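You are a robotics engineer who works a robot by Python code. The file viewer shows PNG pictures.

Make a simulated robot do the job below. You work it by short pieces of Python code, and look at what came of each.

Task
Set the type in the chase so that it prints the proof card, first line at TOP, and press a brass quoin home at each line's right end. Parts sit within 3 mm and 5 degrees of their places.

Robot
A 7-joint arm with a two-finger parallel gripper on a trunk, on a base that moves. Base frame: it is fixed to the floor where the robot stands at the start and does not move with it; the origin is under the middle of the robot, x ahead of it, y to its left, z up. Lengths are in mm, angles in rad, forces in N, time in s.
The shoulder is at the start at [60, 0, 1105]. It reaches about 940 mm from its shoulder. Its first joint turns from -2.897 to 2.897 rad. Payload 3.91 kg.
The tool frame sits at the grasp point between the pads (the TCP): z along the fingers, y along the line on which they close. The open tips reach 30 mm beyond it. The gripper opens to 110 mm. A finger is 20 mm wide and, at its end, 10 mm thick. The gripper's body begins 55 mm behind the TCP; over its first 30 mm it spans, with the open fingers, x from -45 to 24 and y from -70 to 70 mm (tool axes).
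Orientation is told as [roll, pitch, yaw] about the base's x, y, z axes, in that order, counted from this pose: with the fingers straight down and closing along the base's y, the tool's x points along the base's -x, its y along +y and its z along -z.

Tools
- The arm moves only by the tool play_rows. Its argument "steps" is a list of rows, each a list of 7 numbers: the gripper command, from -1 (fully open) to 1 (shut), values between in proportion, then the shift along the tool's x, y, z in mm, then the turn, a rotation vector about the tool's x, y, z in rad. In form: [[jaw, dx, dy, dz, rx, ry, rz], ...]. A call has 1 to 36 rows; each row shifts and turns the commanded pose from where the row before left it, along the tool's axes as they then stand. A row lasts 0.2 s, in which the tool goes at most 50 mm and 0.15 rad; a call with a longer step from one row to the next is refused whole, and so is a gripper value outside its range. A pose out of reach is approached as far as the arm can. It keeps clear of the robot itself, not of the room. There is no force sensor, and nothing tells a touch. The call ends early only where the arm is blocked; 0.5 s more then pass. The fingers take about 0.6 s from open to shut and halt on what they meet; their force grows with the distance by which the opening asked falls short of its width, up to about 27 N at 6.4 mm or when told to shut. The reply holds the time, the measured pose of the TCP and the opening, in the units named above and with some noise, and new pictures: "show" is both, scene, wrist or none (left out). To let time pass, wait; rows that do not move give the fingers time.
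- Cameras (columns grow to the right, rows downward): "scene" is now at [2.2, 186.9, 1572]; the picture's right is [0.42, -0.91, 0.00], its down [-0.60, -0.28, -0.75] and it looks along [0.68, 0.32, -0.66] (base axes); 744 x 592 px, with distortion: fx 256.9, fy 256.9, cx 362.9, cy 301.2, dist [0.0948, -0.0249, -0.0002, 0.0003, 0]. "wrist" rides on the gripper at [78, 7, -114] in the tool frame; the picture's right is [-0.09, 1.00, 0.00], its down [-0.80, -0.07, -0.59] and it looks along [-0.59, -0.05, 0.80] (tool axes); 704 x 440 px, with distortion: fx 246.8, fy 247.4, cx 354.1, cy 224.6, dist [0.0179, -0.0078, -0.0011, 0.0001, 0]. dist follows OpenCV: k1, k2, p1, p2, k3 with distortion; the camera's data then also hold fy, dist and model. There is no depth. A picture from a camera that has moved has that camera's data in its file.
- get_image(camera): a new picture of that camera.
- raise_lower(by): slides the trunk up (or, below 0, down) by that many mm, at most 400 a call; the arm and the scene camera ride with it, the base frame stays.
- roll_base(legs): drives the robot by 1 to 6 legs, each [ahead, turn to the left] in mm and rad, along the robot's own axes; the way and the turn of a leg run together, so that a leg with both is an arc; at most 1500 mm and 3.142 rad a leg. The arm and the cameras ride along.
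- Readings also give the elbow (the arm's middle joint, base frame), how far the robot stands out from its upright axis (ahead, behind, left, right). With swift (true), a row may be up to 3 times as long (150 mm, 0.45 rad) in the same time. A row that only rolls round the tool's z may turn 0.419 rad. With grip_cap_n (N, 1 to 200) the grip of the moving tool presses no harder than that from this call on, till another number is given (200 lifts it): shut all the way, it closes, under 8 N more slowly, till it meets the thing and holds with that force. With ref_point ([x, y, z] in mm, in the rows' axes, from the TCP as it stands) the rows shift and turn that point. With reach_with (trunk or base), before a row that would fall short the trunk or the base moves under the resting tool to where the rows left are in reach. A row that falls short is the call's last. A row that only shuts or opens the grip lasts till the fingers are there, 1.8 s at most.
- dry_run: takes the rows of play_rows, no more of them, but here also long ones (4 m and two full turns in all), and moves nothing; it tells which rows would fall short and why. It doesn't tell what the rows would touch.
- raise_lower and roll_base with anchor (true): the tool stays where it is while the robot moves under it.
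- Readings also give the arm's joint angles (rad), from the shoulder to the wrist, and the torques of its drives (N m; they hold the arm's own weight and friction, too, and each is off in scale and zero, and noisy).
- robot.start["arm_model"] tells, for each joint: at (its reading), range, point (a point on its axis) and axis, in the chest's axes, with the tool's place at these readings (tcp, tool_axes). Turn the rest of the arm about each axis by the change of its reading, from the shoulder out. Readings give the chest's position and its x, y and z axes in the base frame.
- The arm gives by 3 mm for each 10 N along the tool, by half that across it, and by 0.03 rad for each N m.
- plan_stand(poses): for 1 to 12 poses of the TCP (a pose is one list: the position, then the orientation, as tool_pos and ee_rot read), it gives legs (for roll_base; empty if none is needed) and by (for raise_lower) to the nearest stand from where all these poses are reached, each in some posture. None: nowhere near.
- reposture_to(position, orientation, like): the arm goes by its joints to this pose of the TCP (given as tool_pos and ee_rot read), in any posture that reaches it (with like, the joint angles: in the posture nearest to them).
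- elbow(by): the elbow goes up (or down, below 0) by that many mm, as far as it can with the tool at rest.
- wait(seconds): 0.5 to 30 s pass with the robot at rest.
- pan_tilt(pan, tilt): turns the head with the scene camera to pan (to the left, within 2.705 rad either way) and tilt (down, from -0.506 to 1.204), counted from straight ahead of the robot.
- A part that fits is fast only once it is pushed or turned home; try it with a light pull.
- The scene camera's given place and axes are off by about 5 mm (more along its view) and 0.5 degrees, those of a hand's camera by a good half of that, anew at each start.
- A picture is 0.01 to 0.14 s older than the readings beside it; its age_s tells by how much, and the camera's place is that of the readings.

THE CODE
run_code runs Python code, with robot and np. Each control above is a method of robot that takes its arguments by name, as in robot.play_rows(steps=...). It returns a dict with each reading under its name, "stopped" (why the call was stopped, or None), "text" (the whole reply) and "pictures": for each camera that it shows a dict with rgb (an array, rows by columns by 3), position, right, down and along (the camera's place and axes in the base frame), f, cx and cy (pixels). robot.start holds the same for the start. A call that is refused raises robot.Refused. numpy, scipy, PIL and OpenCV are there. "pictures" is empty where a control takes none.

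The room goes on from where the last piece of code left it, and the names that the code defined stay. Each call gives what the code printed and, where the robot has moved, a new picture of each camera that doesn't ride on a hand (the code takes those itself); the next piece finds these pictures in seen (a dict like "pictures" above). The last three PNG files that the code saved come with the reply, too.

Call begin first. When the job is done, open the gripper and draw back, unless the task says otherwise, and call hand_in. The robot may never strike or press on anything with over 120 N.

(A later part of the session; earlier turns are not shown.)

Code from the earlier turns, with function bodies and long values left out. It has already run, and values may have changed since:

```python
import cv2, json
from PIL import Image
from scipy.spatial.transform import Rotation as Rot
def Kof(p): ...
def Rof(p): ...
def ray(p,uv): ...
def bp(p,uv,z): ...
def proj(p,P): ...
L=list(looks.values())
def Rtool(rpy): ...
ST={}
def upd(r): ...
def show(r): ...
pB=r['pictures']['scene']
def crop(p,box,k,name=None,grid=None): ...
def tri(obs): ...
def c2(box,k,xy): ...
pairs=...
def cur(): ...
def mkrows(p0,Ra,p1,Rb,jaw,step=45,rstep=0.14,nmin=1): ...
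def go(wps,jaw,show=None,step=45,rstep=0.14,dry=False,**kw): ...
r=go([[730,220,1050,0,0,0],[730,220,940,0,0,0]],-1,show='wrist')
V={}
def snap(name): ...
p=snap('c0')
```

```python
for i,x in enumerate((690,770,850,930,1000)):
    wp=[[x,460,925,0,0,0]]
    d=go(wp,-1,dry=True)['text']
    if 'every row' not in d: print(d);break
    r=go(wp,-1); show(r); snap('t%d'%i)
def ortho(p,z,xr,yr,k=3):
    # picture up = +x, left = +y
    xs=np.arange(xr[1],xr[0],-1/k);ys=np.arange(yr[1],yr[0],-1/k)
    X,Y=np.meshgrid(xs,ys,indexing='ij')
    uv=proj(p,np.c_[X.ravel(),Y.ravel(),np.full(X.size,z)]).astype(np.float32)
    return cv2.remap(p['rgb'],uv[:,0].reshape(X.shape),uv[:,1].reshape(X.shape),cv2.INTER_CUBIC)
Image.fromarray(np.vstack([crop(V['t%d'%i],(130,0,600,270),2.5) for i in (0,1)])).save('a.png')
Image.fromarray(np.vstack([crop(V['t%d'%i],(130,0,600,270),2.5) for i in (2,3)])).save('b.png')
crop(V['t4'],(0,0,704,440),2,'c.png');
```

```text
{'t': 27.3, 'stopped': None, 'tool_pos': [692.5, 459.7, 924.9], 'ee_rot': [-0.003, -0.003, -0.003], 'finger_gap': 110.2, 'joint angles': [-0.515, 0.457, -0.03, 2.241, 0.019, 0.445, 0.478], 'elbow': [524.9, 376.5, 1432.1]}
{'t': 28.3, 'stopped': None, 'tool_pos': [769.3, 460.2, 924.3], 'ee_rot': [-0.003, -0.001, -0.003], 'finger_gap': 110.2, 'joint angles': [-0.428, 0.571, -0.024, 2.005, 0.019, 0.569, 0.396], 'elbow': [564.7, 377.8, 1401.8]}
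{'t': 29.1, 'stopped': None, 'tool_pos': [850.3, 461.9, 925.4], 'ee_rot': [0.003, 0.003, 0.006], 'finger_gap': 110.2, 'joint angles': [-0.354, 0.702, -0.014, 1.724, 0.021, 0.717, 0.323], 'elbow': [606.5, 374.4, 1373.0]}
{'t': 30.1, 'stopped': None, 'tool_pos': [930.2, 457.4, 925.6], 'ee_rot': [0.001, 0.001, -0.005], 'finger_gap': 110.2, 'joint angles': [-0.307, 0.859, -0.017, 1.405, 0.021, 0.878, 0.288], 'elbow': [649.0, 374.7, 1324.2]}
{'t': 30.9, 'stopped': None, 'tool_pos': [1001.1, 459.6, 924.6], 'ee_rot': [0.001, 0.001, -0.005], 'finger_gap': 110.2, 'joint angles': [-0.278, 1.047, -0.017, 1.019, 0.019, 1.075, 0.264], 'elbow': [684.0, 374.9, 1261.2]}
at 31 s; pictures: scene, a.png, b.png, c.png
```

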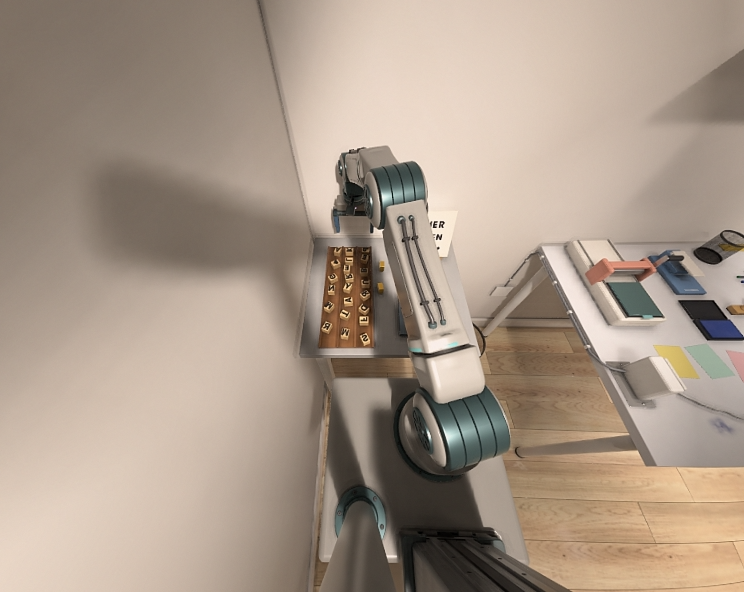

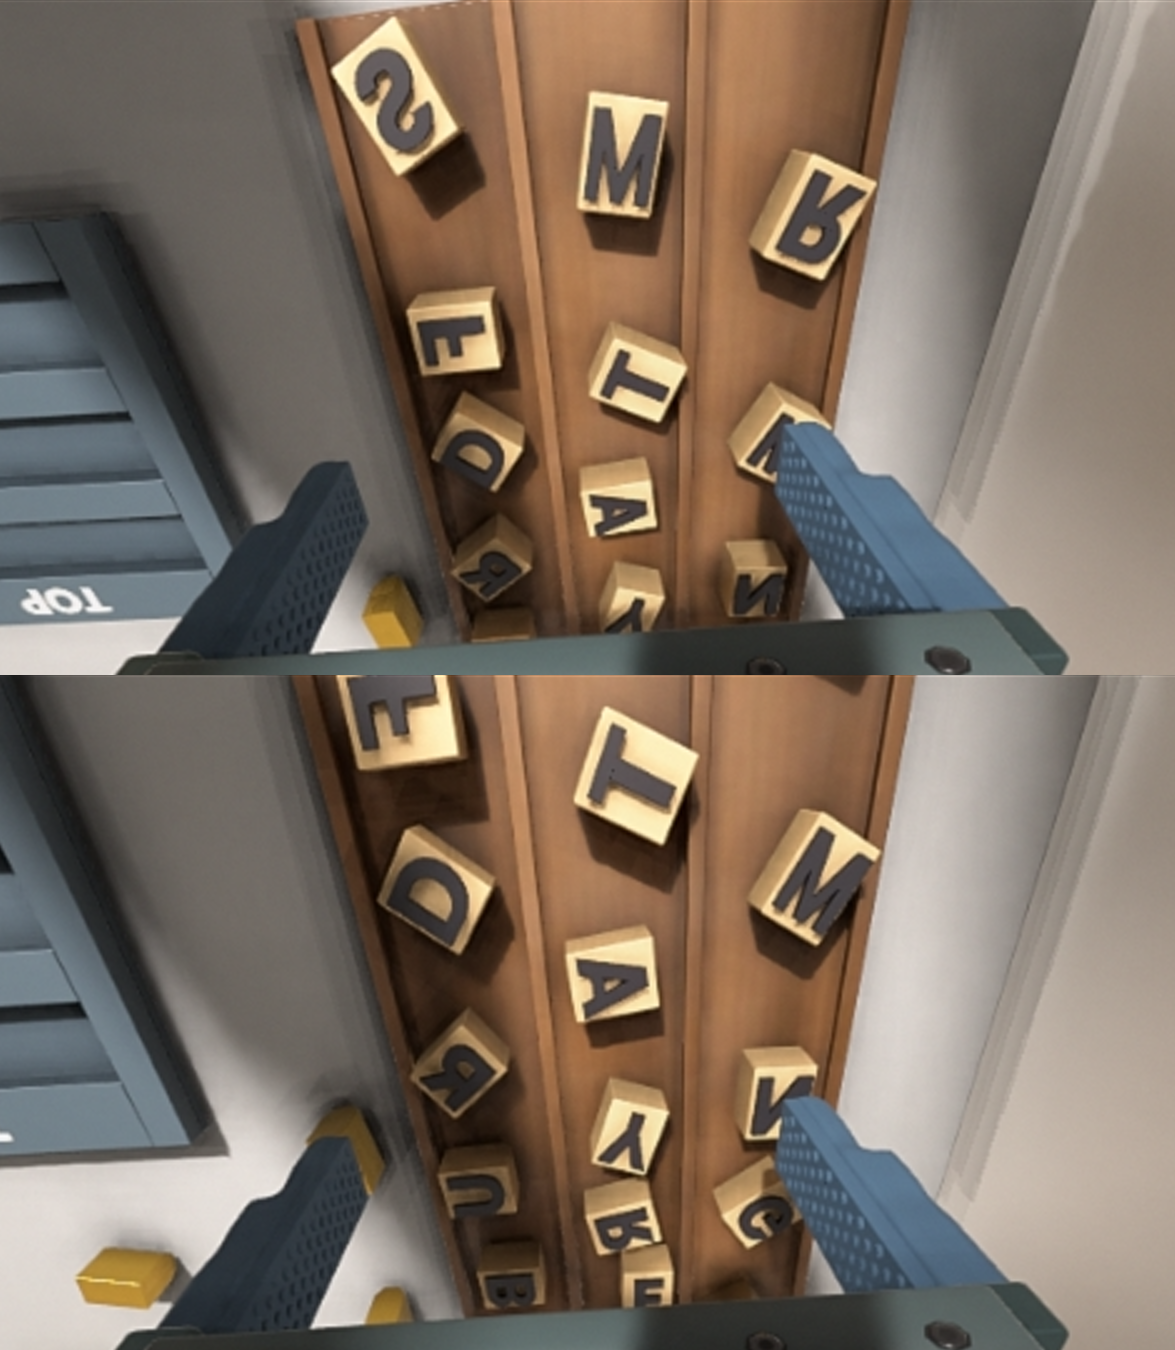

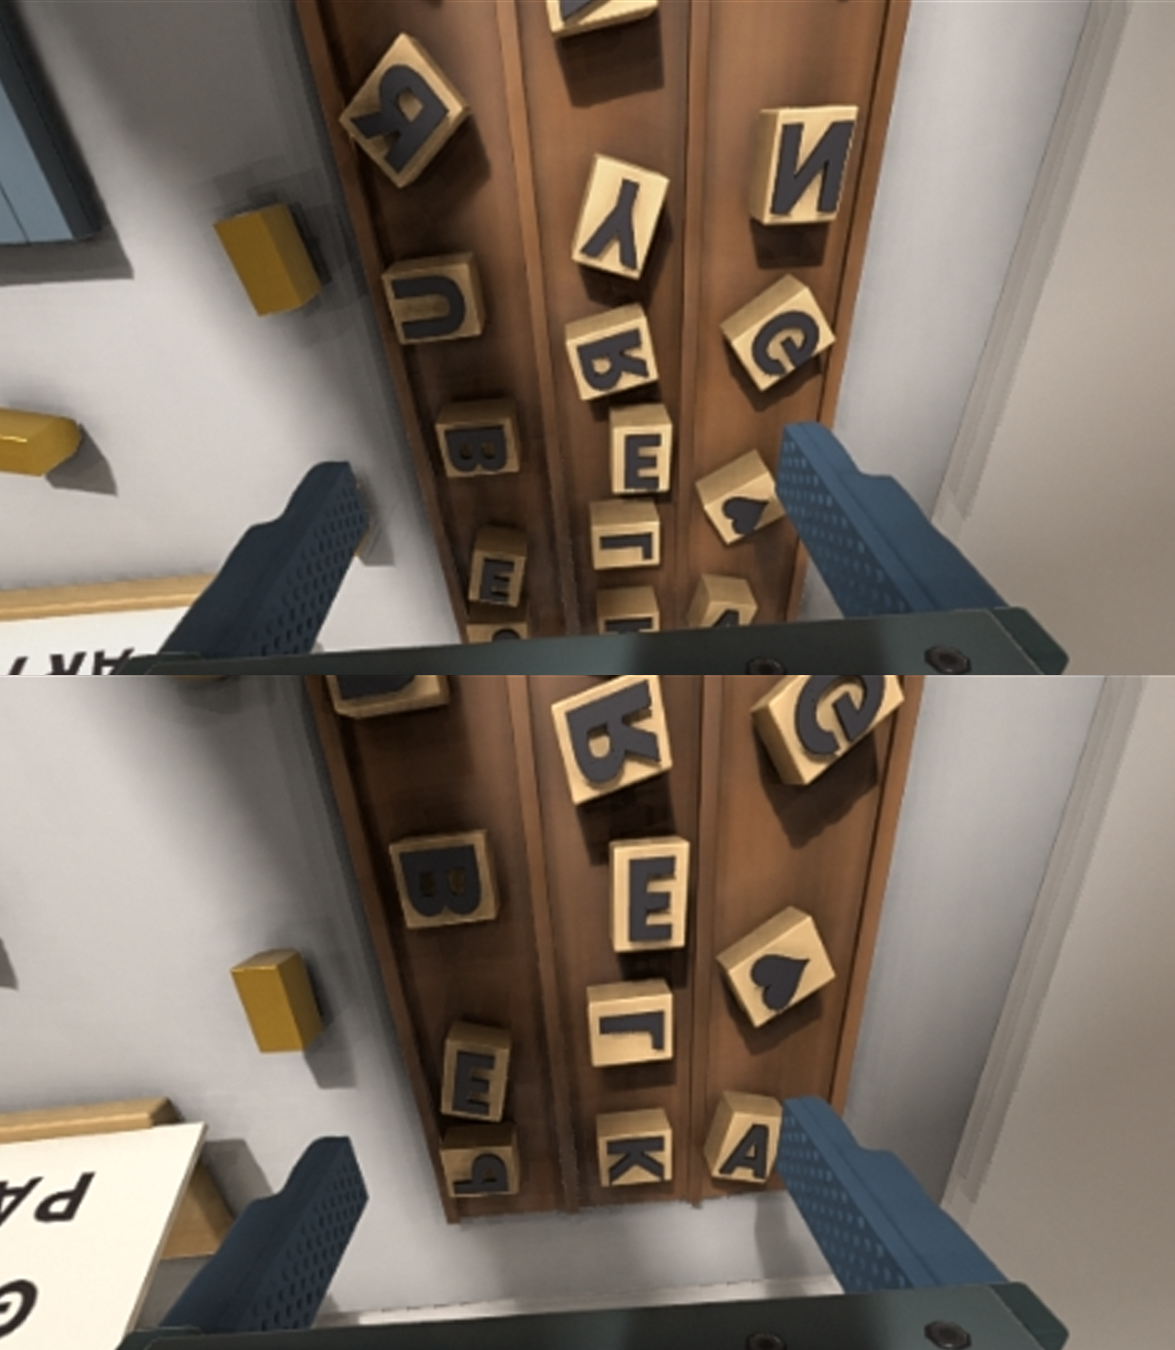

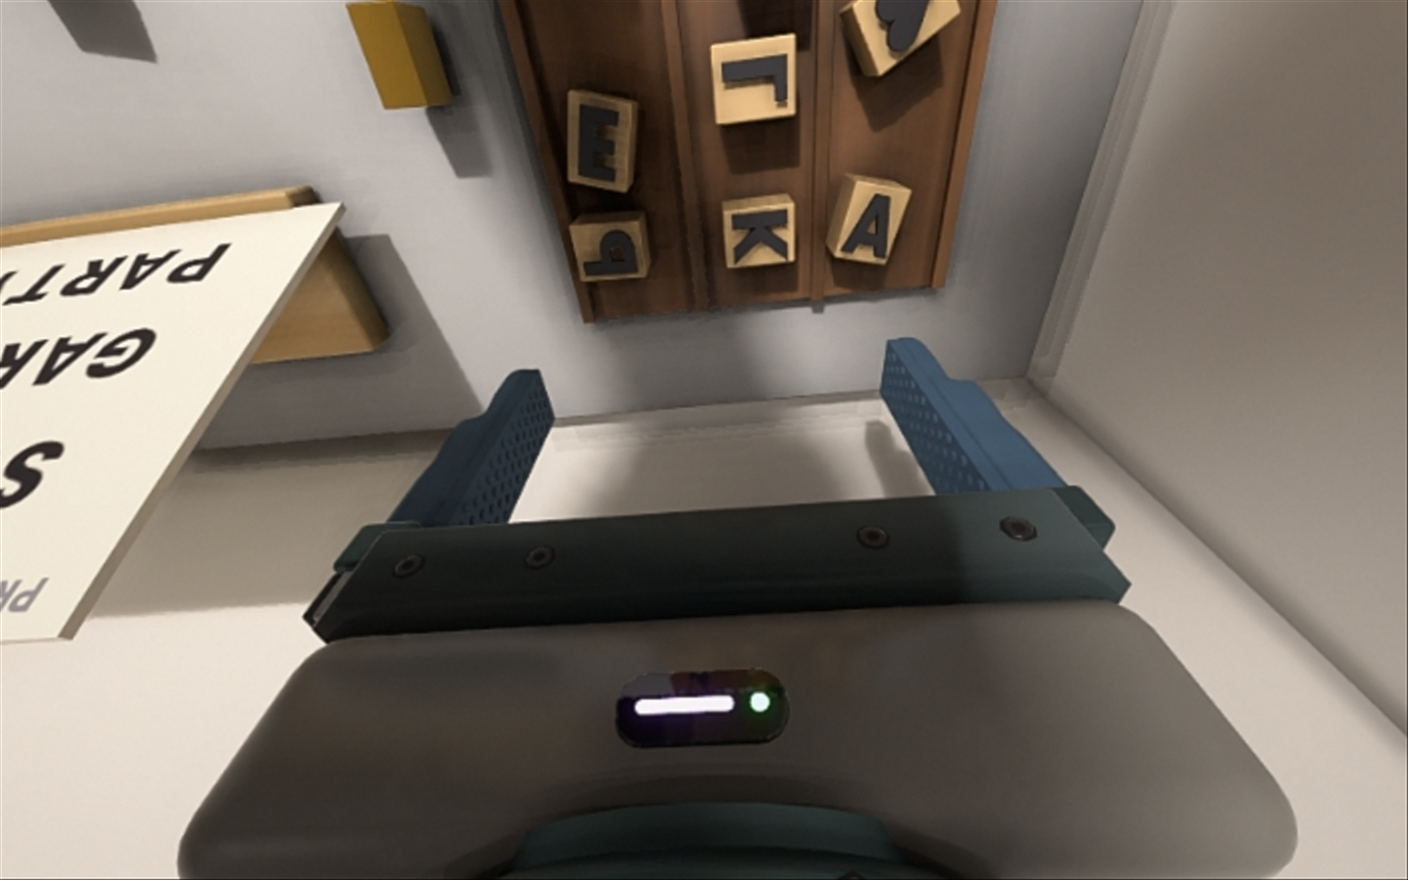

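```python
r=go([[800,440,960,0,0,0],[760,300,960,0,0,0]],-1); show(r)
P=[]
for i in range(8):
    r=upd(robot.wait(seconds=0.5)); P.append(r['tool_pos']+[1000*a for a in r['ee_rot']]+r['chest position'])
print(np.array(P))
P=[]
for i in range(8):
    r=upd(robot.play_rows(steps=[[-1,0,0,0,0,0,0]])); P.append(r['tool_pos']+[1000*a for a in r['ee_rot']]+r['chest position'])
print(np.array(P))
for i in range(4):
    p=robot.get_image(camera='wrist')['pictures']['wrist']; print(p['position'].tolist(),p['right'].tolist(),p['along'].tolist())
```

```text
{'t': 33.3, 'stopped': None, 'tool_pos': [760.1, 299.9, 958.9], 'ee_rot': [0.004, -0.001, 0.006], 'finger_gap': 110.2, 'joint angles': [-0.07, 0.415, -0.028, 2.152, 0.026, 0.574, 0.019], 'elbow': [537.1, 293.1, 1437.6]}
[[ 759.9  300.   958.8    2.     0.     6.   290.4  278.6 1103.8]
 [ 760.   300.1  958.8    2.     0.     6.   290.5  278.7 1103.8]
 [ 760.   300.   958.8    2.     0.     6.   290.5  278.7 1103.8]
 [ 760.   300.   958.8    2.     0.     6.   290.5  278.7 1103.8]
 [ 760.   300.   958.8    2.     0.     6.   290.5  278.7 1103.8]
 [ 760.   300.   958.8    2.     0.     6.   290.5  278.7 1103.8]
 [ 760.   300.   958.8    2.     0.     6.   290.5  278.7 1103.8]
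 [ 760.   300.   958.8    2.     0.     6.   290.5  278.7 1103.8]]
[[ 760.   300.   958.8    2.     0.     6.   290.5  278.7 1103.8]
 [ 760.   300.   958.8    2.     0.     6.   290.5  278.7 1103.8]
 [ 760.   300.   958.8    2.     0.     6.   290.5  278.7 1103.8]
 [ 760.   300.   958.8    2.     0.     6.   290.5  278.7 1103.8]
 [ 760.   300.   958.8    2.     0.     6.   290.5  278.7 1103.8]
 [ 760.   300.   958.8    2.     0.     6.   290.5  278.7 1103.8]
 [ 760.   300.   958.8    2.     0.     6.   290.5  278.7 1103.8]
 [ 760.   300.   958.8    2.     0.     6.   290.5  278.7 1103.8]]
[681.6, 306.4, 1073.7] [0.0804, 0.9967, 0.0016] [0.5916, -0.0465, -0.8049]
[681.6, 306.4, 1073.7] [0.0804, 0.9967, 0.0016] [0.5916, -0.0465, -0.8049]
[681.6, 306.4, 1073.7] [0.0804, 0.9967, 0.0016] [0.5916, -0.0465, -0.8049]
[681.6, 306.4, 1073.7] [0.0804, 0.9967, 0.0016] [0.5916, -0.0465, -0.8049]
at 40 s; pictures: scene
```

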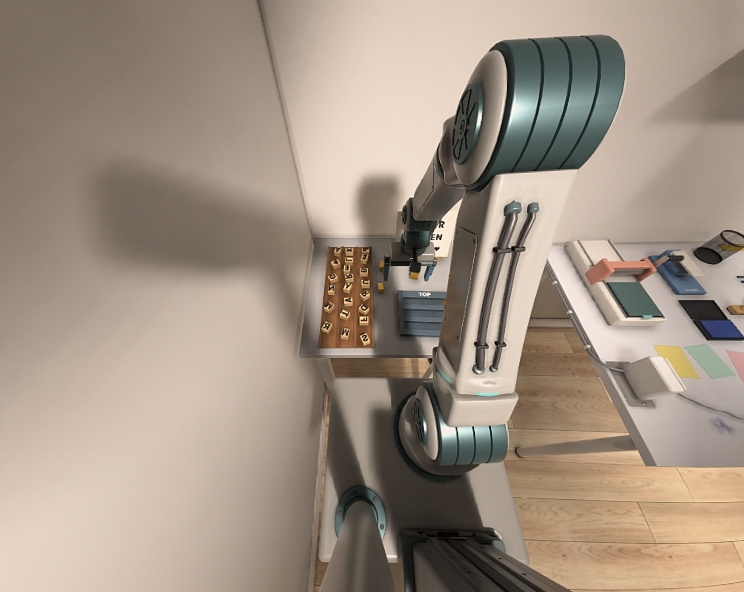

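```python
def settle(w,jaw,n=2,tol=0.35,rtol=0.003,verbose=False):
    for i in range(n):
        p,R=cur();p1=np.array(w[:3],float);R1=Rtool(w[3:6])
        e=np.linalg.norm(p1-p);er=np.linalg.norm(Rot.from_matrix(R.T@R1).as_rotvec())
        if verbose: print('err',p-p1,Rot.from_matrix(R@R1.T).as_rotvec()*1000)
        if e<tol and er<rtol: break
        upd(robot.play_rows(steps=mkrows(p,R,p1,R1,jaw)+[[jaw,0,0,0,0,0,0]]))
    if verbose:
        p,R=cur();print('end',p-p1,Rot.from_matrix(R@R1.T).as_rotvec()*1000)
def still(): upd(robot.wait(seconds=0.5))
views={'k0':[735,220,950,0,0,0],'k1':[735,270,940,0,0,0.8],'k2':[720,240,930,0,0,1.571],'k3':[720,220,890,0,0,1.571],'k4':[720,190,930,0,0,-1.571],'k5':[720,230,890,0,0,-1.571],'k6':[740,180,940,0,0,-0.8],'k7':[730,220,890,0,0,0]}
for k,w in views.items():
    d=go([w],-1,dry=True)['text']
    if 'every row' not in d: print(k,d);continue
    r=go([w],-1); settle(w,-1,verbose=True); still(); snap(k); print(k,ST['joint angles'])
Image.fromarray(np.vstack([np.hstack([V['k%d'%(2*i+j)]['rgb'][:300] for j in range(2)]) for i in range(4)])).save('a.png')
```

```text
err [-1.1  0.6  1.7] [-4. -2. -1.]
err [ 0.9 -1.2 -1.8] [-0.  1.  1.]
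end [0.3 0.8 0. ] [-2.  1.  1.]
k0 [0.117, 0.4, -0.044, 2.224, 0.031, 0.518, -0.182]
err [0.3 1.5 0.3] [1.41 0.02 3.  ]
err [-0.8 -1.1  1.6] [ 0.02 -1.41  2.  ]
end [ 1.5 -1.5 -1.4] [ 0.02 -1.41  2.  ]
k1 [0.173, 0.424, 0.162, 2.243, -0.143, 0.483, -0.695]
err [-0.5  1.   0.7] [ 0.99 -2.   -9.  ]
err [-0.5  0.3 -0.4] [1. 0. 0.]
end [ 0.2 -0.5 -0.2] [1. 0. 0.]
k2 [0.417, 0.442, 0.353, 2.286, -0.337, 0.459, -1.363]
err [-1.3  1.2  1. ] [-3.  1.  2.]
err [ 1.7 -0.7 -1.6] [-3.  1.  2.]
end [ 0.6 -1.5  1.8] [4.   3.   2.01]
k3 [0.412, 0.545, 0.281, 2.279, -0.407, 0.365, -1.356]
k4 would fall short: row 19, 20, 21, 22, 23 (row 19: joint 7 at its end (1 is at the shoulder); short by 2.0 mm and 0.122 rad; another posture of the arm reaches the last pose; with reach_with the robot looks for a place from which the rows are in reach)
k5 would fall short: row 19, 20, 21, 22, 23 (row 19: joint 7 at its end (1 is at the shoulder); short by 1.0 mm and 0.07 rad; another posture of the arm reaches the last pose; with reach_with the robot looks for a place from which the rows are in reach)
err [-2.7  1.3 -0.1] [-2.95 -7.02 -4.99]
err [ 1.7 -0.7 -0.3] [ 0.02  1.41 -5.  ]
end [-1.6 -0.3  0.2] [-1.38  2.85  5.  ]
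k6 [0.0, 0.461, -0.293, 2.187, 0.255, 0.527, 0.311]
err [ 0.8  3.3 -0.1] [0. 5. 0.]
err [ 1.4 -3.2 -0.2] [ 1. -4.  2.]
end [-2.9  1.   0.4] [ 1. -4.  2.]
k7 [0.115, 0.538, -0.049, 2.258, 0.077, 0.342, -0.229]
Traceback (most recent call last):
  File "code12", line 17, in <module>
    Image.fromarray(np.vstack([np.hstack([V['k%d'%(2*i+j)]['rgb'][:300] for j in range(2)]) for i in range(4)])).save('a.png')
                                          ~^^^^^^^^^^^^^^^
KeyError: 'k4'
at 60 s; pictures: scene
```

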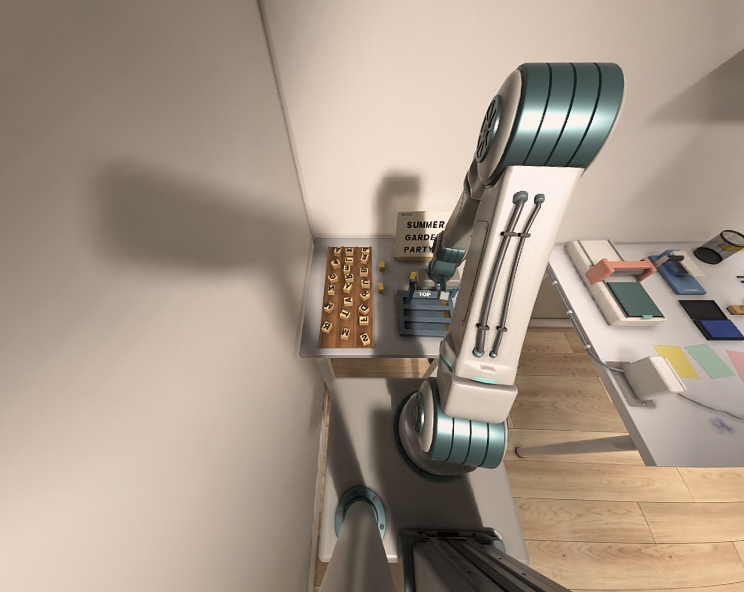

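```python
for k in ('k5','k4'):
    w=views[k]
    d=go([w],-1,dry=True)['text']
    if 'every row' not in d: print(k,d);continue
    r=go([w],-1); still(); snap(k); print(k,ST['joint angles'],ST['tool_pos'],ST['ee_rot'])
Image.fromarray(np.vstack([np.hstack([V['k%d'%(2*i+j)]['rgb'][:300] for j in range(2)]) for i in range(4)])).save('a.png')
Image.fromarray(np.vstack([np.hstack([ortho(V['k%d'%(2*i+j)],818,(620,830),(110,330),3) for j in range(2)]) for i in range(2)])).save('b.png')
```

```text
k5 [-0.223, 0.569, -0.414, 2.281, 0.606, 0.396, 0.878] [721.9, 230.2, 890.0] [0.001, 0.003, -1.574]
k4 [-0.232, 0.494, -0.552, 2.258, 0.531, 0.517, 0.84] [720.2, 187.1, 930.6] [0.0, 0.003, -1.572]
at 65 s; pictures: scene, a.png, b.png
```

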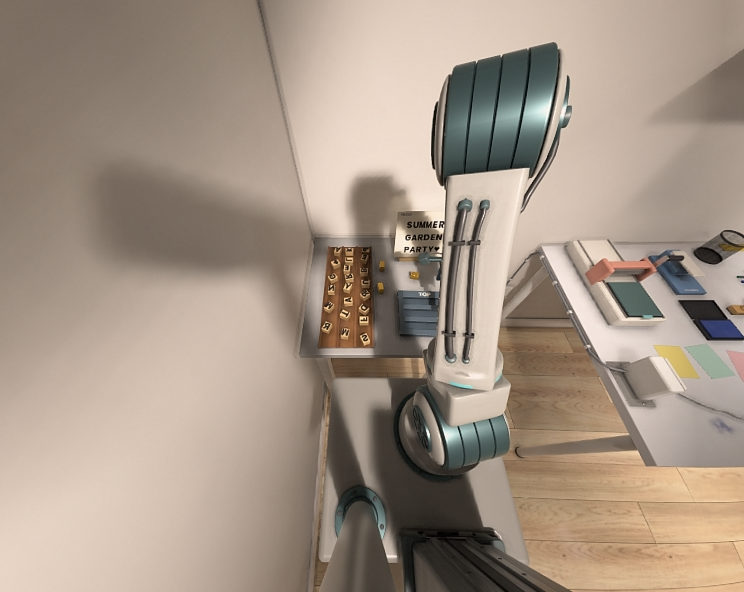

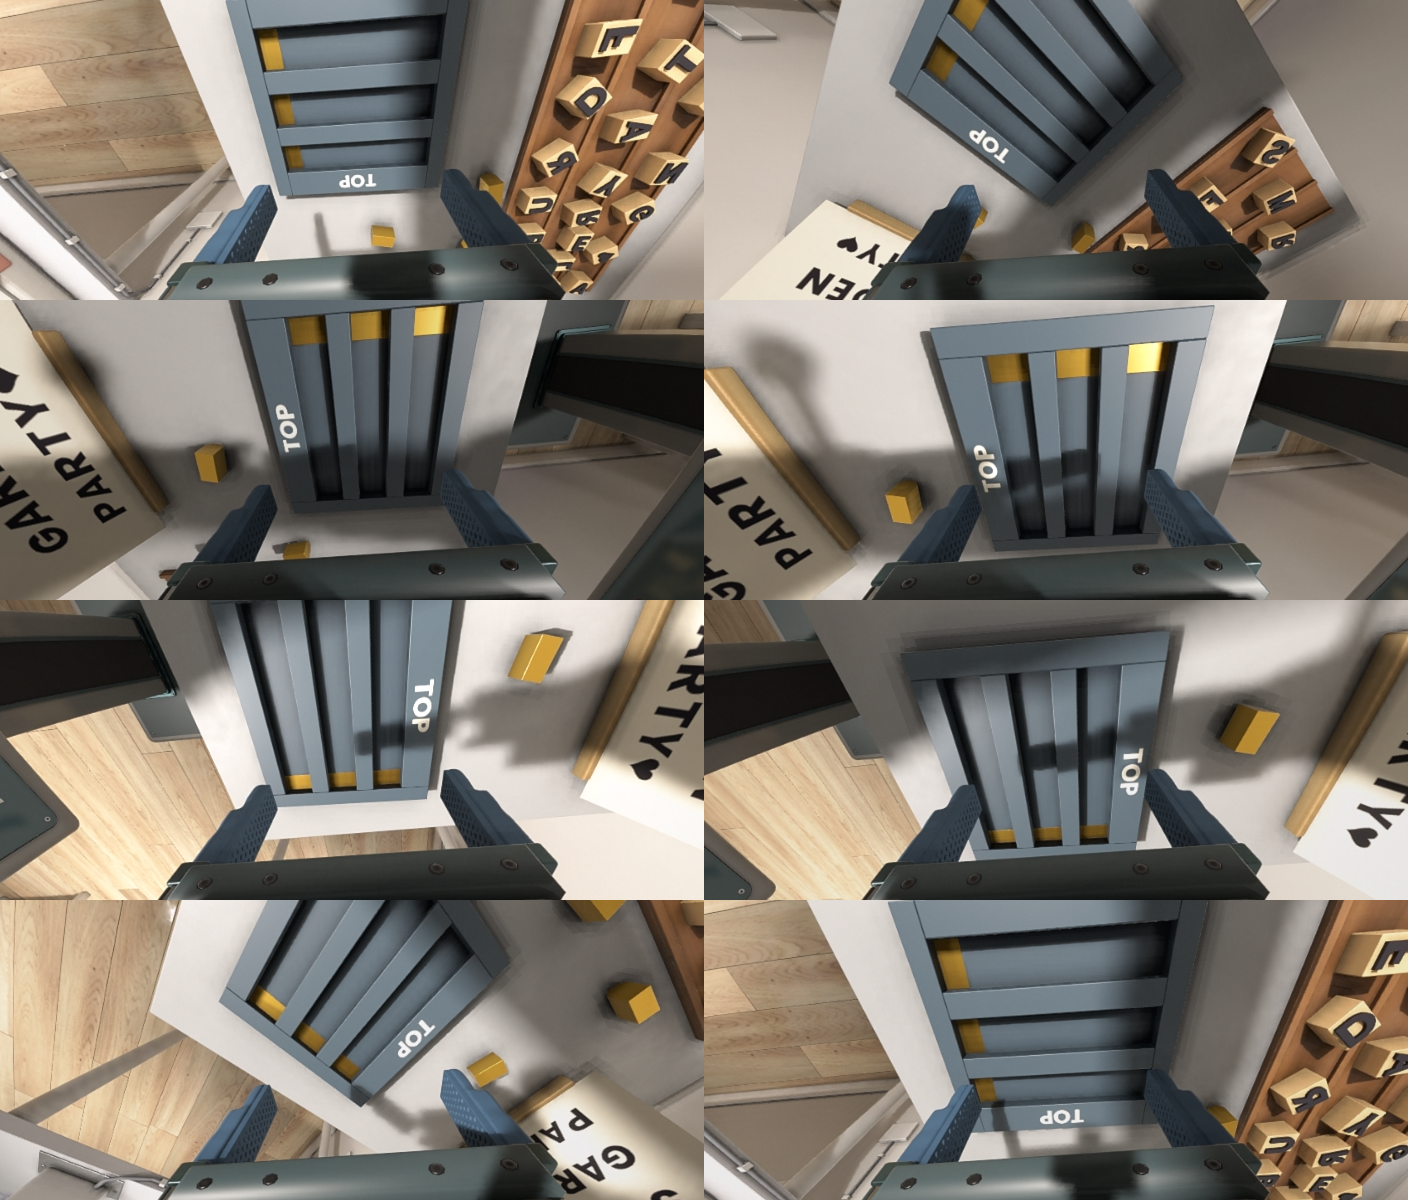

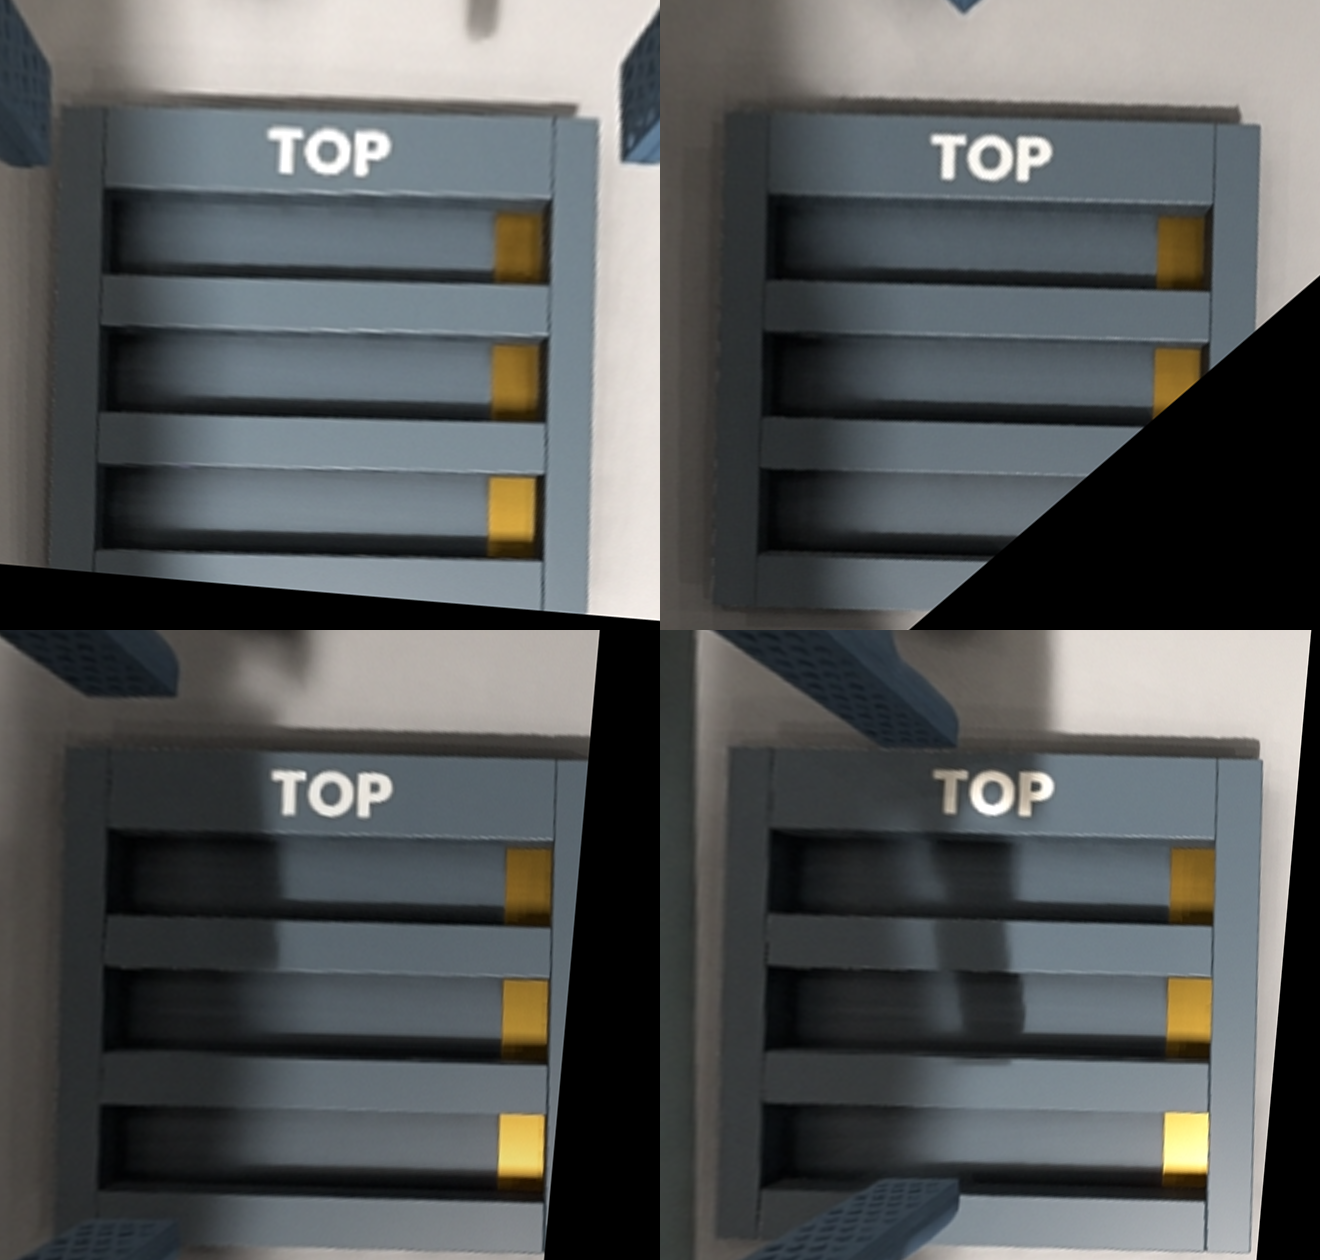

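```python
CMD=np.array(ST['tool_pos']+ST['ee_rot'],float); JAW=-1.0
LOG=[]
def rows_to(c0,c1,jaw,step=45,rstep=0.14,nmin=1):
    n=max(nmin,int(np.ceil(np.linalg.norm(c1[:3]-c0[:3])/step)),int(np.ceil(np.abs(c1[3:]-c0[3:]).sum()/rstep)))
    rows=[];prev=c0
    for i in range(1,n+1):
        c=c0+(c1-c0)*i/n
        Ra=Rtool(prev[3:]);Rb=Rtool(c[3:])
        rows.append([float(jaw)]+list(map(float,Ra.T@(c[:3]-prev[:3])))+list(map(float,Rot.from_matrix(Ra.T@Rb).as_rotvec())));prev=c
    return rows
def mv(*wps,jaw=None,step=45,rstep=0.14,dry=False,hold=0,check=True,**kw):
    global CMD,JAW
    j=JAW if jaw is None else jaw
    c=CMD.copy();rows=[]
    for w in wps:
        w=np.array(w,float)
        if len(w)==4: w=np.array([w[0],w[1],w[2],0,0,w[3]])
        rows+=rows_to(c,w,j,step,rstep);c=w
    rows+=[[float(j),0,0,0,0,0,0]]*hold
    if dry: return robot.dry_run(steps=rows[:36])['text']
    if check and len(rows)<=36:
        d=robot.dry_run(steps=rows)['text']
        if 'every row' not in d: raise RuntimeError(d)
    while rows:
        ch,rows=rows[:36],rows[36:]
        r=upd(robot.play_rows(steps=ch,**kw))
        if r['stopped']:
            JAW=j
            print(r['text']); raise RuntimeError('STOPPED '+str(r['stopped']))
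    CMD=c;JAW=j
    LOG.append((CMD.copy(),np.array(ST['tool_pos']+ST['ee_rot']),np.array(ST['joint angles'])))
    return r
def snap(name):
    p=robot.get_image(camera='wrist')['pictures']['wrist']
    p['tcp']=np.array(ST['tool_pos']);p['rpy']=np.array(ST['ee_rot']);p['cmd']=CMD.copy();p['gap']=ST['finger_gap'];p['q']=np.array(ST['joint angles']);V[name]=p;return p
base=np.array([720,225,890,0,0,1.571])
mv([720,225,920,0,0,0],base)
offs=[(0,0,0),(1,0,0),(2,0,0),(3,0,0),(2,0,0),(1,0,0),(0,0,0),(0,1,0),(0,2,0),(0,1,0),(0,0,0),(0,0,20),(0,0,0),(20,20,0),(0,0,0),(-20,-20,0),(0,0,0)]
for i,o in enumerate(offs):
    mv(base+np.r_[o,0,0,0],hold=1);still();snap('n%d'%i)
    print(o,np.array(ST['tool_pos'])-CMD[:3],(np.array(ST['ee_rot'])-CMD[3:])*1000)
```

```text
(0, 0, 0) [-0.5  2.1  0.3] [7. 5. 2.]
(1, 0, 0) [-0.1  3.4  0.5] [7. 5. 2.]
(2, 0, 0) [-0.4  2.4 -0.3] [7. 5. 2.]
(3, 0, 0) [-0.5  1.9  0.3] [7. 5. 2.]
(2, 0, 0) [ 0.1  1.8 -0.6] [7. 5. 2.]
(1, 0, 0) [0.3 1.3 0.2] [7. 5. 2.]
(0, 0, 0) [-0.3  2.  -2.9] [7. 5. 2.]
(0, 1, 0) [-0.4  1.3 -2.1] [7. 6. 2.]
(0, 2, 0) [0.1 1.9 0.3] [6. 6. 0.]
(0, 1, 0) [0.1 2.9 0.3] [6. 6. 0.]
(0, 0, 0) [-1.3  3.5  0.2] [6. 6. 0.]
(0, 0, 20) [-1.4  3.3 -1.3] [5. 6. 2.]
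(0, 0, 0) [-0.7  1.9 -1.3] [5. 6. 2.]
(20, 20, 0) [-1.   2.4 -0.5] [6. 6. 2.]
(0, 0, 0) [ 0.   2.8 -0.3] [6. 6. 2.]
(-20, -20, 0) [-2.3  2.2 -0.2] [6. 6. 2.]
(0, 0, 0) [-1.4  1.4 -0.2] [8. 3. 2.]
at 89 s; pictures: scene
```

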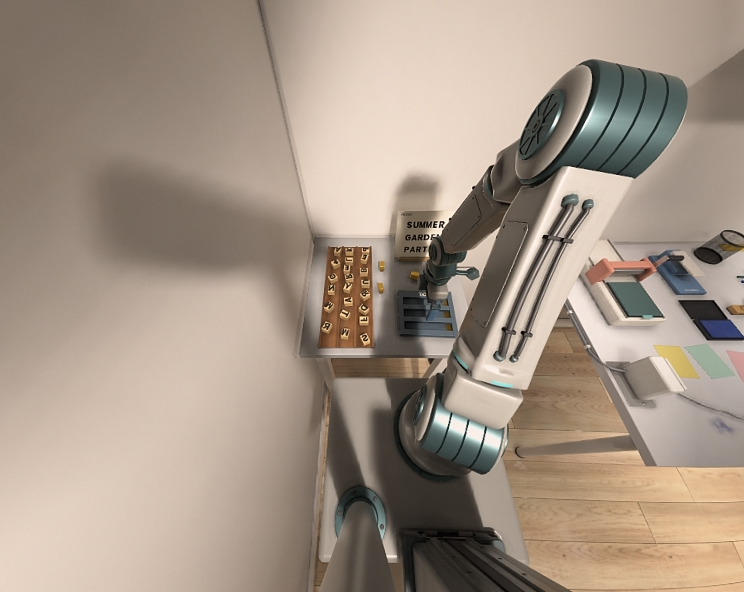

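```python
from scipy.optimize import least_squares
from scipy.ndimage import map_coordinates, gaussian_filter
# nominal hand-eye from the data
Ts=[];Rs=[]
for k,p in V.items():
    if k[0]!='n':continue
    R=Rtool(p['rpy']);Ts.append(R.T@(p['position']-p['tcp']));Rs.append(R.T@Rof(p))
t_nom=np.mean(Ts,0);R_nom=Rot.from_matrix(Rs).mean().as_matrix()
print(t_nom,np.std(Ts,0));print(R_nom.round(4).tolist())
INTR={k:V['n0'][k] for k in ('f','fy','cx','cy','dist')}
def mkcam(pos,R,he,rgb=None):
    Rc=R@R_nom@Rot.from_rotvec(he[3:6]/1000).as_matrix()
    d=dict(INTR);d.update(position=pos+R@(t_nom+he[:3]),right=Rc[:,0],down=Rc[:,1],along=Rc[:,2],rgb=rgb,tcp=pos,R=R);return d
def toolpose(p):
    Rc=Rot.from_matrix(Rof(p)).as_matrix();R=Rc@R_nom.T
    return np.array(p['position'])-R@t_nom,R
def camof(p,he,dp=np.zeros(6)):
    pos,R=toolpose(p)
    return mkcam(pos+dp[:3],Rot.from_rotvec(dp[3:]/1000).as_matrix()@R,he,p['rgb'])
def gmask(gap,he=np.zeros(6),held=None):
    m=np.zeros((440,704),np.uint8);c=mkcam(np.zeros(3),np.eye(3),he)
    boxes=[((-13,13),(s*(gap/2-2),s*(gap/2+14)),(0,33)) for s in (1,-1)]+[((-14,14),(s*(gap/2-2),s*(gap/2+24)),(-55,10)) for s in (1,-1)]
    if held: boxes.append(held)
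    for b in boxes:
        P=np.array([[x,y,z] for x in b[0] for y in b[1] for z in b[2]])
        cv2.fillConvexPoly(m,cv2.convexHull(proj(c,P).astype(np.int32)),1)
    cv2.fillPoly(m,[np.array([[140,310],[165,258],[545,236],[575,290],[660,400],[660,440],[80,440]])],1)
    m[:3]=1;m[:,:3]=1;m[:,-3:]=1
    return m
def Rz(a): return np.array([[np.cos(a),-np.sin(a),0],[np.sin(a),np.cos(a),0],[0,0,1]])
# chase: x,y,z,psi(mrad), W, pitch, Len, side, top, bottom
CH=np.array([702.1,220.8,817.5,-27,28.3,45.6,149,15,28,17.])
def chase_segs(ch):
    W,pt,Ln,sd,tp,bt=ch[4:10];S=[]
    for k in (1,0,-1):
        for s_ in (1,-1): S.append(((k*pt+s_*W/2,Ln/2-4,0),(k*pt+s_*W/2,-Ln/2+4,0),24))
        for s_ in (1,-1): S.append(((k*pt-W/2+3,s_*Ln/2,0),(k*pt+W/2-3,s_*Ln/2,0),6))
    xt=pt+W/2+tp;xb=-pt-W/2-bt;yo=Ln/2+sd
    S+=[((xt,yo-3,0),(xt,-yo+3,0),24),((xb,yo-3,0),(xb,-yo+3,0),24),((xt-3,yo,0),(xb+3,yo,0),24),((xt-3,-yo,0),(xb+3,-yo,0),24)]
    return S
def seg_pts(S,org,R):
    P=[];D=[];I=[]
    for i,(a,b,n) in enumerate(S):
        a=np.array(a,float);b=np.array(b,float)
        t=np.linspace(0,1,n)[:,None];P.append(a+(b-a)*t);D.append(np.tile((b-a)/np.linalg.norm(b-a),(n,1)));I+= [i]*n
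    return np.vstack(P)@R.T+org,np.vstack(D)@R.T,np.array(I)
def chase_pts(ch): return seg_pts(chase_segs(ch),ch[:3],Rz(ch[3]/1000))
def prep(rgb): return gaussian_filter(np.log(rgb.astype(np.float32)+12),(0.6,0.6,0))
def find_edges(F,cam,P,D,mask,rng=3.0,thr=0.035,sig=None):
    uv=proj(cam,P);tg=proj(cam,P+D*0.5)-uv;tg/=np.linalg.norm(tg,axis=1)[:,None];nr=np.c_[-tg[:,1],tg[:,0]]
    ss=np.arange(-rng-0.5,rng+0.51,0.25);tt=np.arange(-2,2.1,1)
    G=uv[:,None,None,:]+nr[:,None,None,:]*ss[None,:,None,None]+tg[:,None,None,:]*tt[None,None,:,None]
    prof=np.stack([map_coordinates(F[...,c],[G[...,1],G[...,0]],order=1,mode='nearest').mean(2) for c in range(F.shape[2])],-1)
    g=np.linalg.norm(prof[:,4:]-prof[:,:-4],axis=-1)/np.sqrt(F.shape[2]);s2=ss[2:-2]
    w=g*np.exp(-0.5*(s2/(sig or rng))**2)
    ispk=np.zeros_like(g,bool);ispk[:,1:-1]=(g[:,1:-1]>=g[:,:-2])&(g[:,1:-1]>=g[:,2:])
    j=np.argmax(w*ispk,1);ii=np.arange(len(j));j=np.clip(j,1,len(s2)-2)
    a,b,c=g[ii,j-1],g[ii,j],g[ii,j+1];off=s2[j]+0.25*np.clip(0.5*(a-c)/np.minimum(a-2*b+c,-1e-9),-1,1)
    ok=ispk[ii,j]&(b>thr)
    ui=np.round(uv).astype(int);ins=(ui[:,0]>=0)&(ui[:,0]<mask.shape[1])&(ui[:,1]>=0)&(ui[:,1]<mask.shape[0])
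    ok&=ins;ok[ins]&=mask[ui[ins,1],ui[ins,0]]==0
    return uv+nr*off[:,None],nr,ok,b
names=['c0']+['k%d'%i for i in range(8)]+['n0','n11','n13']
for k in V: V[k].setdefault('gap',110.2)
FF={k:prep(V[k]['rgb']) for k in V}
M110=gmask(110.2)
HE=np.zeros(6);DP={k:np.zeros(6) for k in names}
for it,rng in enumerate((5,4,3,2,1.5,1.5)):
    P,D,I=chase_pts(CH)
    obs={k:find_edges(FF[k],camof(V[k],HE,DP[k]),P,D,M110,rng) for k in names}
    def res(x):
        he=x[:6];ch=x[6:16];P,_,_=chase_pts(ch);o=[he[:3]/3,he[3:]/5]
        for i,k in enumerate(names):
            dp=x[16+6*i:22+6*i];e,nr,ok,b=obs[k]
            rr=((proj(camof(V[k],he,dp),P[ok])-e[ok])*nr[ok]).sum(1)/0.6
            o+=[np.sign(rr)*np.sqrt(np.log1p(rr**2)),dp[:3]/0.8,dp[3:]/2.5]
        return np.concatenate(o)
    sol=least_squares(res,np.r_[HE,CH,np.concatenate([DP[k] for k in names])],max_nfev=12)
    HE=sol.x[:6];CH=sol.x[6:16]
    for i,k in enumerate(names):DP[k]=sol.x[16+6*i:22+6*i]
    print(it,sol.cost,HE,CH)
for k in names: print(k,DP[k],obs[k][2].sum())
```

```text
[  77.32    8.06 -113.91] [0.66 1.06 1.06]
[[-0.0887, -0.8009, -0.5921], [0.9961, -0.0715, -0.0526], [-0.0002, -0.5945, 0.8041]]
0 369.9576566027467 [ 1.82 -0.95  0.15 -3.74 -0.22  0.33] [703.46 221.06 816.86 -26.22  28.81  46.02 149.86  15.11  27.41  17.4 ]
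1 388.36277865492707 [ 1.72 -0.94  0.16 -3.44 -0.29  0.26] [703.47 221.07 816.92 -26.23  28.79  45.99 149.78  15.15  27.43  17.41]
2 303.59618146002657 [ 1.71 -1.    0.16 -3.51 -0.09  0.38] [703.48 221.07 817.06 -26.23  28.77  45.96 149.7   15.12  27.39  17.39]
3 229.8495535064131 [ 1.7  -1.    0.15 -3.57 -0.1   0.35] [703.5  221.06 817.13 -26.21  28.77  45.95 149.66  15.1   27.37  17.37]
4 215.46260664001525 [ 1.67 -1.01  0.15 -3.5  -0.1   0.36] [703.5  221.05 817.16 -26.19  28.77  45.95 149.65  15.09  27.36  17.36]
5 214.38926352791376 [ 1.67 -1.    0.15 -3.5  -0.1   0.36] [703.5  221.05 817.16 -26.18  28.77  45.95 149.65  15.09  27.36  17.36]
c0 [-0.83  0.22  0.01  0.33  0.55 -0.14] 237
k0 [-1.09 -0.3  -0.53  0.35  0.63 -0.97] 235
k1 [-0.24  0.71  0.15  0.1  -0.17 -0.75] 207
k2 [ 0.76  0.31 -0.18  0.53 -1.06  0.44] 227
k3 [ 0.31  0.91 -0.21  0.38 -1.86 -0.44] 222
k4 [ 0.25 -0.95  0.62 -0.63 -0.67  0.15] 217
k5 [ 0.44  0.3   0.31  0.28 -0.2   0.52] 222
k6 [ 0.15 -0.07 -0.54  0.78 -1.45  0.87] 213
k7 [ 0.23 -0.32 -0.11  0.82  1.08 -0.38] 212
n0 [ 0.45 -0.14  1.18  0.55 -0.64  0.95] 227
n11 [-0.2  -0.06 -0.13  1.79  0.2   0.75] 240
n13 [-0.23 -0.6  -0.57 -0.97 -0.49 -1.02] 186
at 89 s; pictures: none, as the robot has not moved
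```

```python
def fit_dp(p,F=None,mask=None,sel=None,rngs=(3,2,1.5),sp=1.0,sr=2.5):
    F=prep(p['rgb']) if F is None else F
    mask=gmask(p['gap']) if mask is None else mask
    P,D,I=chase_pts(CH);dp=np.zeros(6)
    for rng in rngs:
        e,nr,ok,b=find_edges(F,camof(p,HE,dp),P,D,mask,rng)
        if sel is not None: ok&=sel
        def res(x):
            rr=((proj(camof(p,HE,x),P[ok])-e[ok])*nr[ok]).sum(1)/0.6
            return np.r_[np.sign(rr)*np.sqrt(np.log1p(rr**2)),x[:3]/sp,x[3:]/sr]
        dp=least_squares(res,dp).x
    return dp,ok.sum()
for i,o in enumerate(offs):
    p=V['n%d'%i];pos,R=toolpose(p);dp,n=fit_dp(p)
    print(o,'read',p['tcp']-p['cmd'][:3],'cam',pos-p['cmd'][:3],(Rot.from_matrix(R@Rtool(p['cmd'][3:]).T).as_rotvec()*1000),'vis',pos+dp[:3]-p['cmd'][:3],dp[3:])
def draw_segs(p,cam,P,box,k):
    o=crop(p,box,k)
    for u in proj(cam,P): cv2.circle(o,(int(round((u[0]-box[0])*k*16)),int(round((u[1]-box[1])*k*16))),20,(255,0,0),-1,cv2.LINE_AA,4)
    return o
Image.fromarray(draw_segs(V['k3'],camof(V['k3'],HE,DP['k3']),chase_pts(CH)[0],(200,0,530,260),4)).save('a.png')
```

```text
(0, 0, 0) read [-0.5  2.1  0.3] cam [-0.84  2.95 -1.78] [-4.25  6.18  1.01] vis [-0.39  2.8  -0.59] [ 0.59 -0.6   1.  ]
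(1, 0, 0) read [-0.1  3.4  0.5] cam [0.15 3.38 0.11] [-5.79  4.94  2.95] vis [-0.33  2.92  0.31] [ 1.51  0.63 -1.35]
(2, 0, 0) read [-0.4  2.4 -0.3] cam [-0.02  2.07  0.76] [-5.05  5.7   2.68] vis [-0.29  1.93  0.25] [ 1.19  0.03 -0.88]
(3, 0, 0) read [-0.5  1.9  0.3] cam [-0.58  1.    1.91] [-2.87  7.38  0.98] vis [-0.2   1.86  0.14] [ 0.35 -1.05  0.99]
(2, 0, 0) read [ 0.1  1.8 -0.6] cam [-0.42  2.43 -0.8 ] [-7.13  5.53  2.91] vis [-0.28  2.08 -0.93] [ 2.61 -0.24 -1.55]
(1, 0, 0) read [0.3 1.3 0.2] cam [-0.35  2.35 -0.62] [-3.39  7.    1.18] vis [-0.11  1.96 -1.02] [ 0.57 -0.39  0.3 ]
(0, 0, 0) read [-0.3  2.  -2.9] cam [-0.22  1.99 -1.46] [-6.57  6.11  2.06] vis [-0.14  2.13 -1.08] [ 2.21 -0.27 -0.21]
(0, 1, 0) read [-0.4  1.3 -2.1] cam [-0.85  0.84 -1.7 ] [-7.03  6.2   2.35] vis [-0.13  2.06 -1.14] [ 2.89 -0.4  -0.55]
(0, 2, 0) read [0.1 1.9 0.3] cam [-1.22  1.81 -0.88] [-5.49  6.3   1.83] vis [-0.17  2.07 -0.22] [ 1.7  -1.06 -0.11]
(0, 1, 0) read [0.1 2.9 0.3] cam [-1.22  2.81 -0.88] [-5.49  6.3   1.83] vis [-0.16  3.1  -0.23] [ 1.65 -1.23 -0.03]
(0, 0, 0) read [-1.3  3.5  0.2] cam [-0.22  2.47 -1.19] [-6.65  8.68  0.83] vis [ 0.04  2.83 -0.36] [ 2.66 -1.74  0.9 ]
(0, 0, 20) read [-1.4  3.3 -1.3] cam [-0.39  2.86 -0.31] [-5.84  6.69  0.84] vis [-0.6   2.8  -0.44] [1.78 0.14 0.74]
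(0, 0, 0) read [-0.7  1.9 -1.3] cam [-0.52  1.67  0.06] [-4.98  6.62  1.33] vis [-0.63  1.88 -0.08] [ 1.53 -0.42  0.27]
(20, 20, 0) read [-1.   2.4 -0.5] cam [-0.72  3.32  0.19] [-4.53  6.12  2.11] vis [-0.95  2.7  -0.37] [-0.83 -0.47 -0.99]
(0, 0, 0) read [ 0.   2.8 -0.3] cam [-1.73  2.23 -0.08] [-5.23  8.42  0.05] vis [-0.76  2.23 -0.1 ] [ 1.51 -1.29  1.67]
(-20, -20, 0) read [-2.3  2.2 -0.2] cam [ 0.75  2.21 -0.21] [-4.61  6.21  1.08] vis [-0.55  2.89 -0.66] [-1.32 -1.82 -0.02]
(0, 0, 0) read [-1.4  1.4 -0.2] cam [-1.32  2.11 -0.71] [-7.21  5.52  1.69] vis [-0.99  2.01 -0.31] [ 2.79 -0.27 -0.18]
at 89 s; pictures: a.png
```

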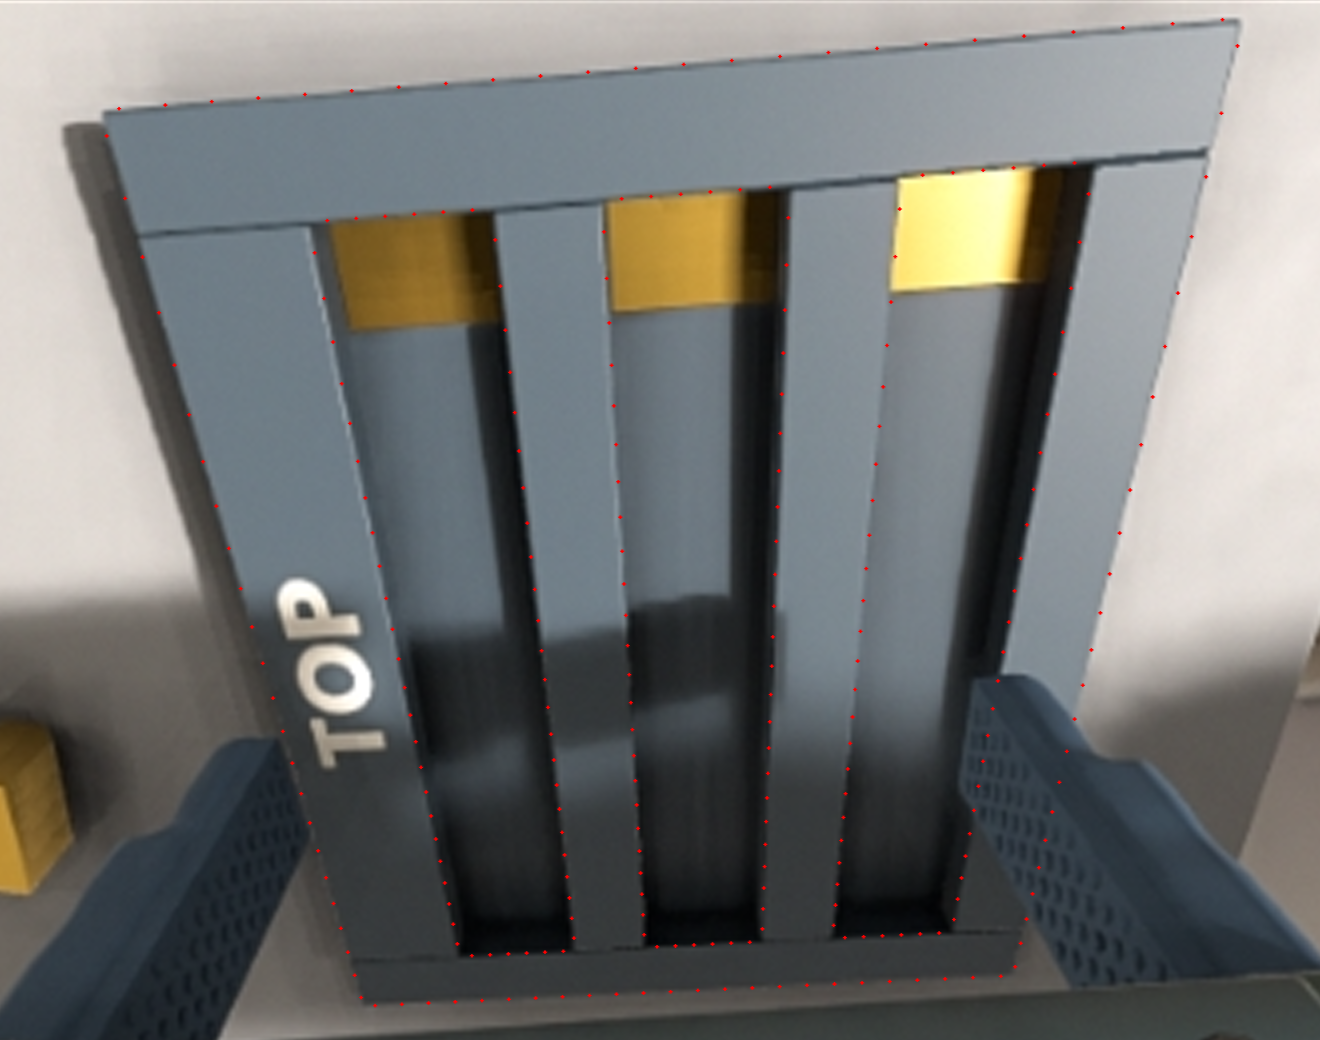

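```python
Ts=[];Rs=[]
for i in range(6):
    r=mv(base+np.r_[0,0,10+5*i,0,0,-0.1*i],show='wrist');p=r['pictures']['wrist']
    R=Rtool(r['ee_rot']);Ts.append(R.T@(p['position']-r['tool_pos']));Rs.append(R.T@Rof(p))
print(np.array(Ts)); print(Rot.from_matrix(R_nom.T@Rot.from_matrix(Rs).mean().as_matrix()).as_rotvec()*1000)
def cc(xy,second=False): return (130+(xy[0])/2.5,(xy[1]-(675 if second else 0))/2.5)
c0_,c1_,c2_,c3_=[camof(V['t%d'%i],HE) for i in range(4)]
for a,b in [((609,349),(607,706)),((686,372),(699,753)),((662,424),(665,846)),((589,392),(574,798))]:
    print(tri([(c0_,cc(a)),(c1_,cc(b,True))]))
for a,b in [((567,1002+0),(566,945)),]: pass
ims=[ortho(camof(V['t%d'%i],HE),833,(x0,x0+130),(380,580),4) for i,x0 in zip((3,2,1,0),(900,800,700,600))]
Image.fromarray(np.vstack([np.hstack(ims[:2]),np.hstack(ims[2:])])).save('a.png')
```

```text
[[  78.08    5.56 -113.31]
 [  79.      8.04 -114.57]
 [  78.13    8.83 -114.14]
 [  78.78    7.51 -113.07]
 [  76.69    8.89 -112.19]
 [  79.47    7.8  -114.17]]
[-0.14  0.61 -0.54]
(array([676.91, 477.66, 837.34]), [1.2, 1.2])
(array([688.14, 502.3 , 833.51]), [0.2, 0.2])
(array([708.12, 494.66, 829.23]), [0.1, 0.1])
(array([694.75, 469.35, 826.76]), [0.2, 0.2])
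at 92 s; pictures: scene, a.png
```

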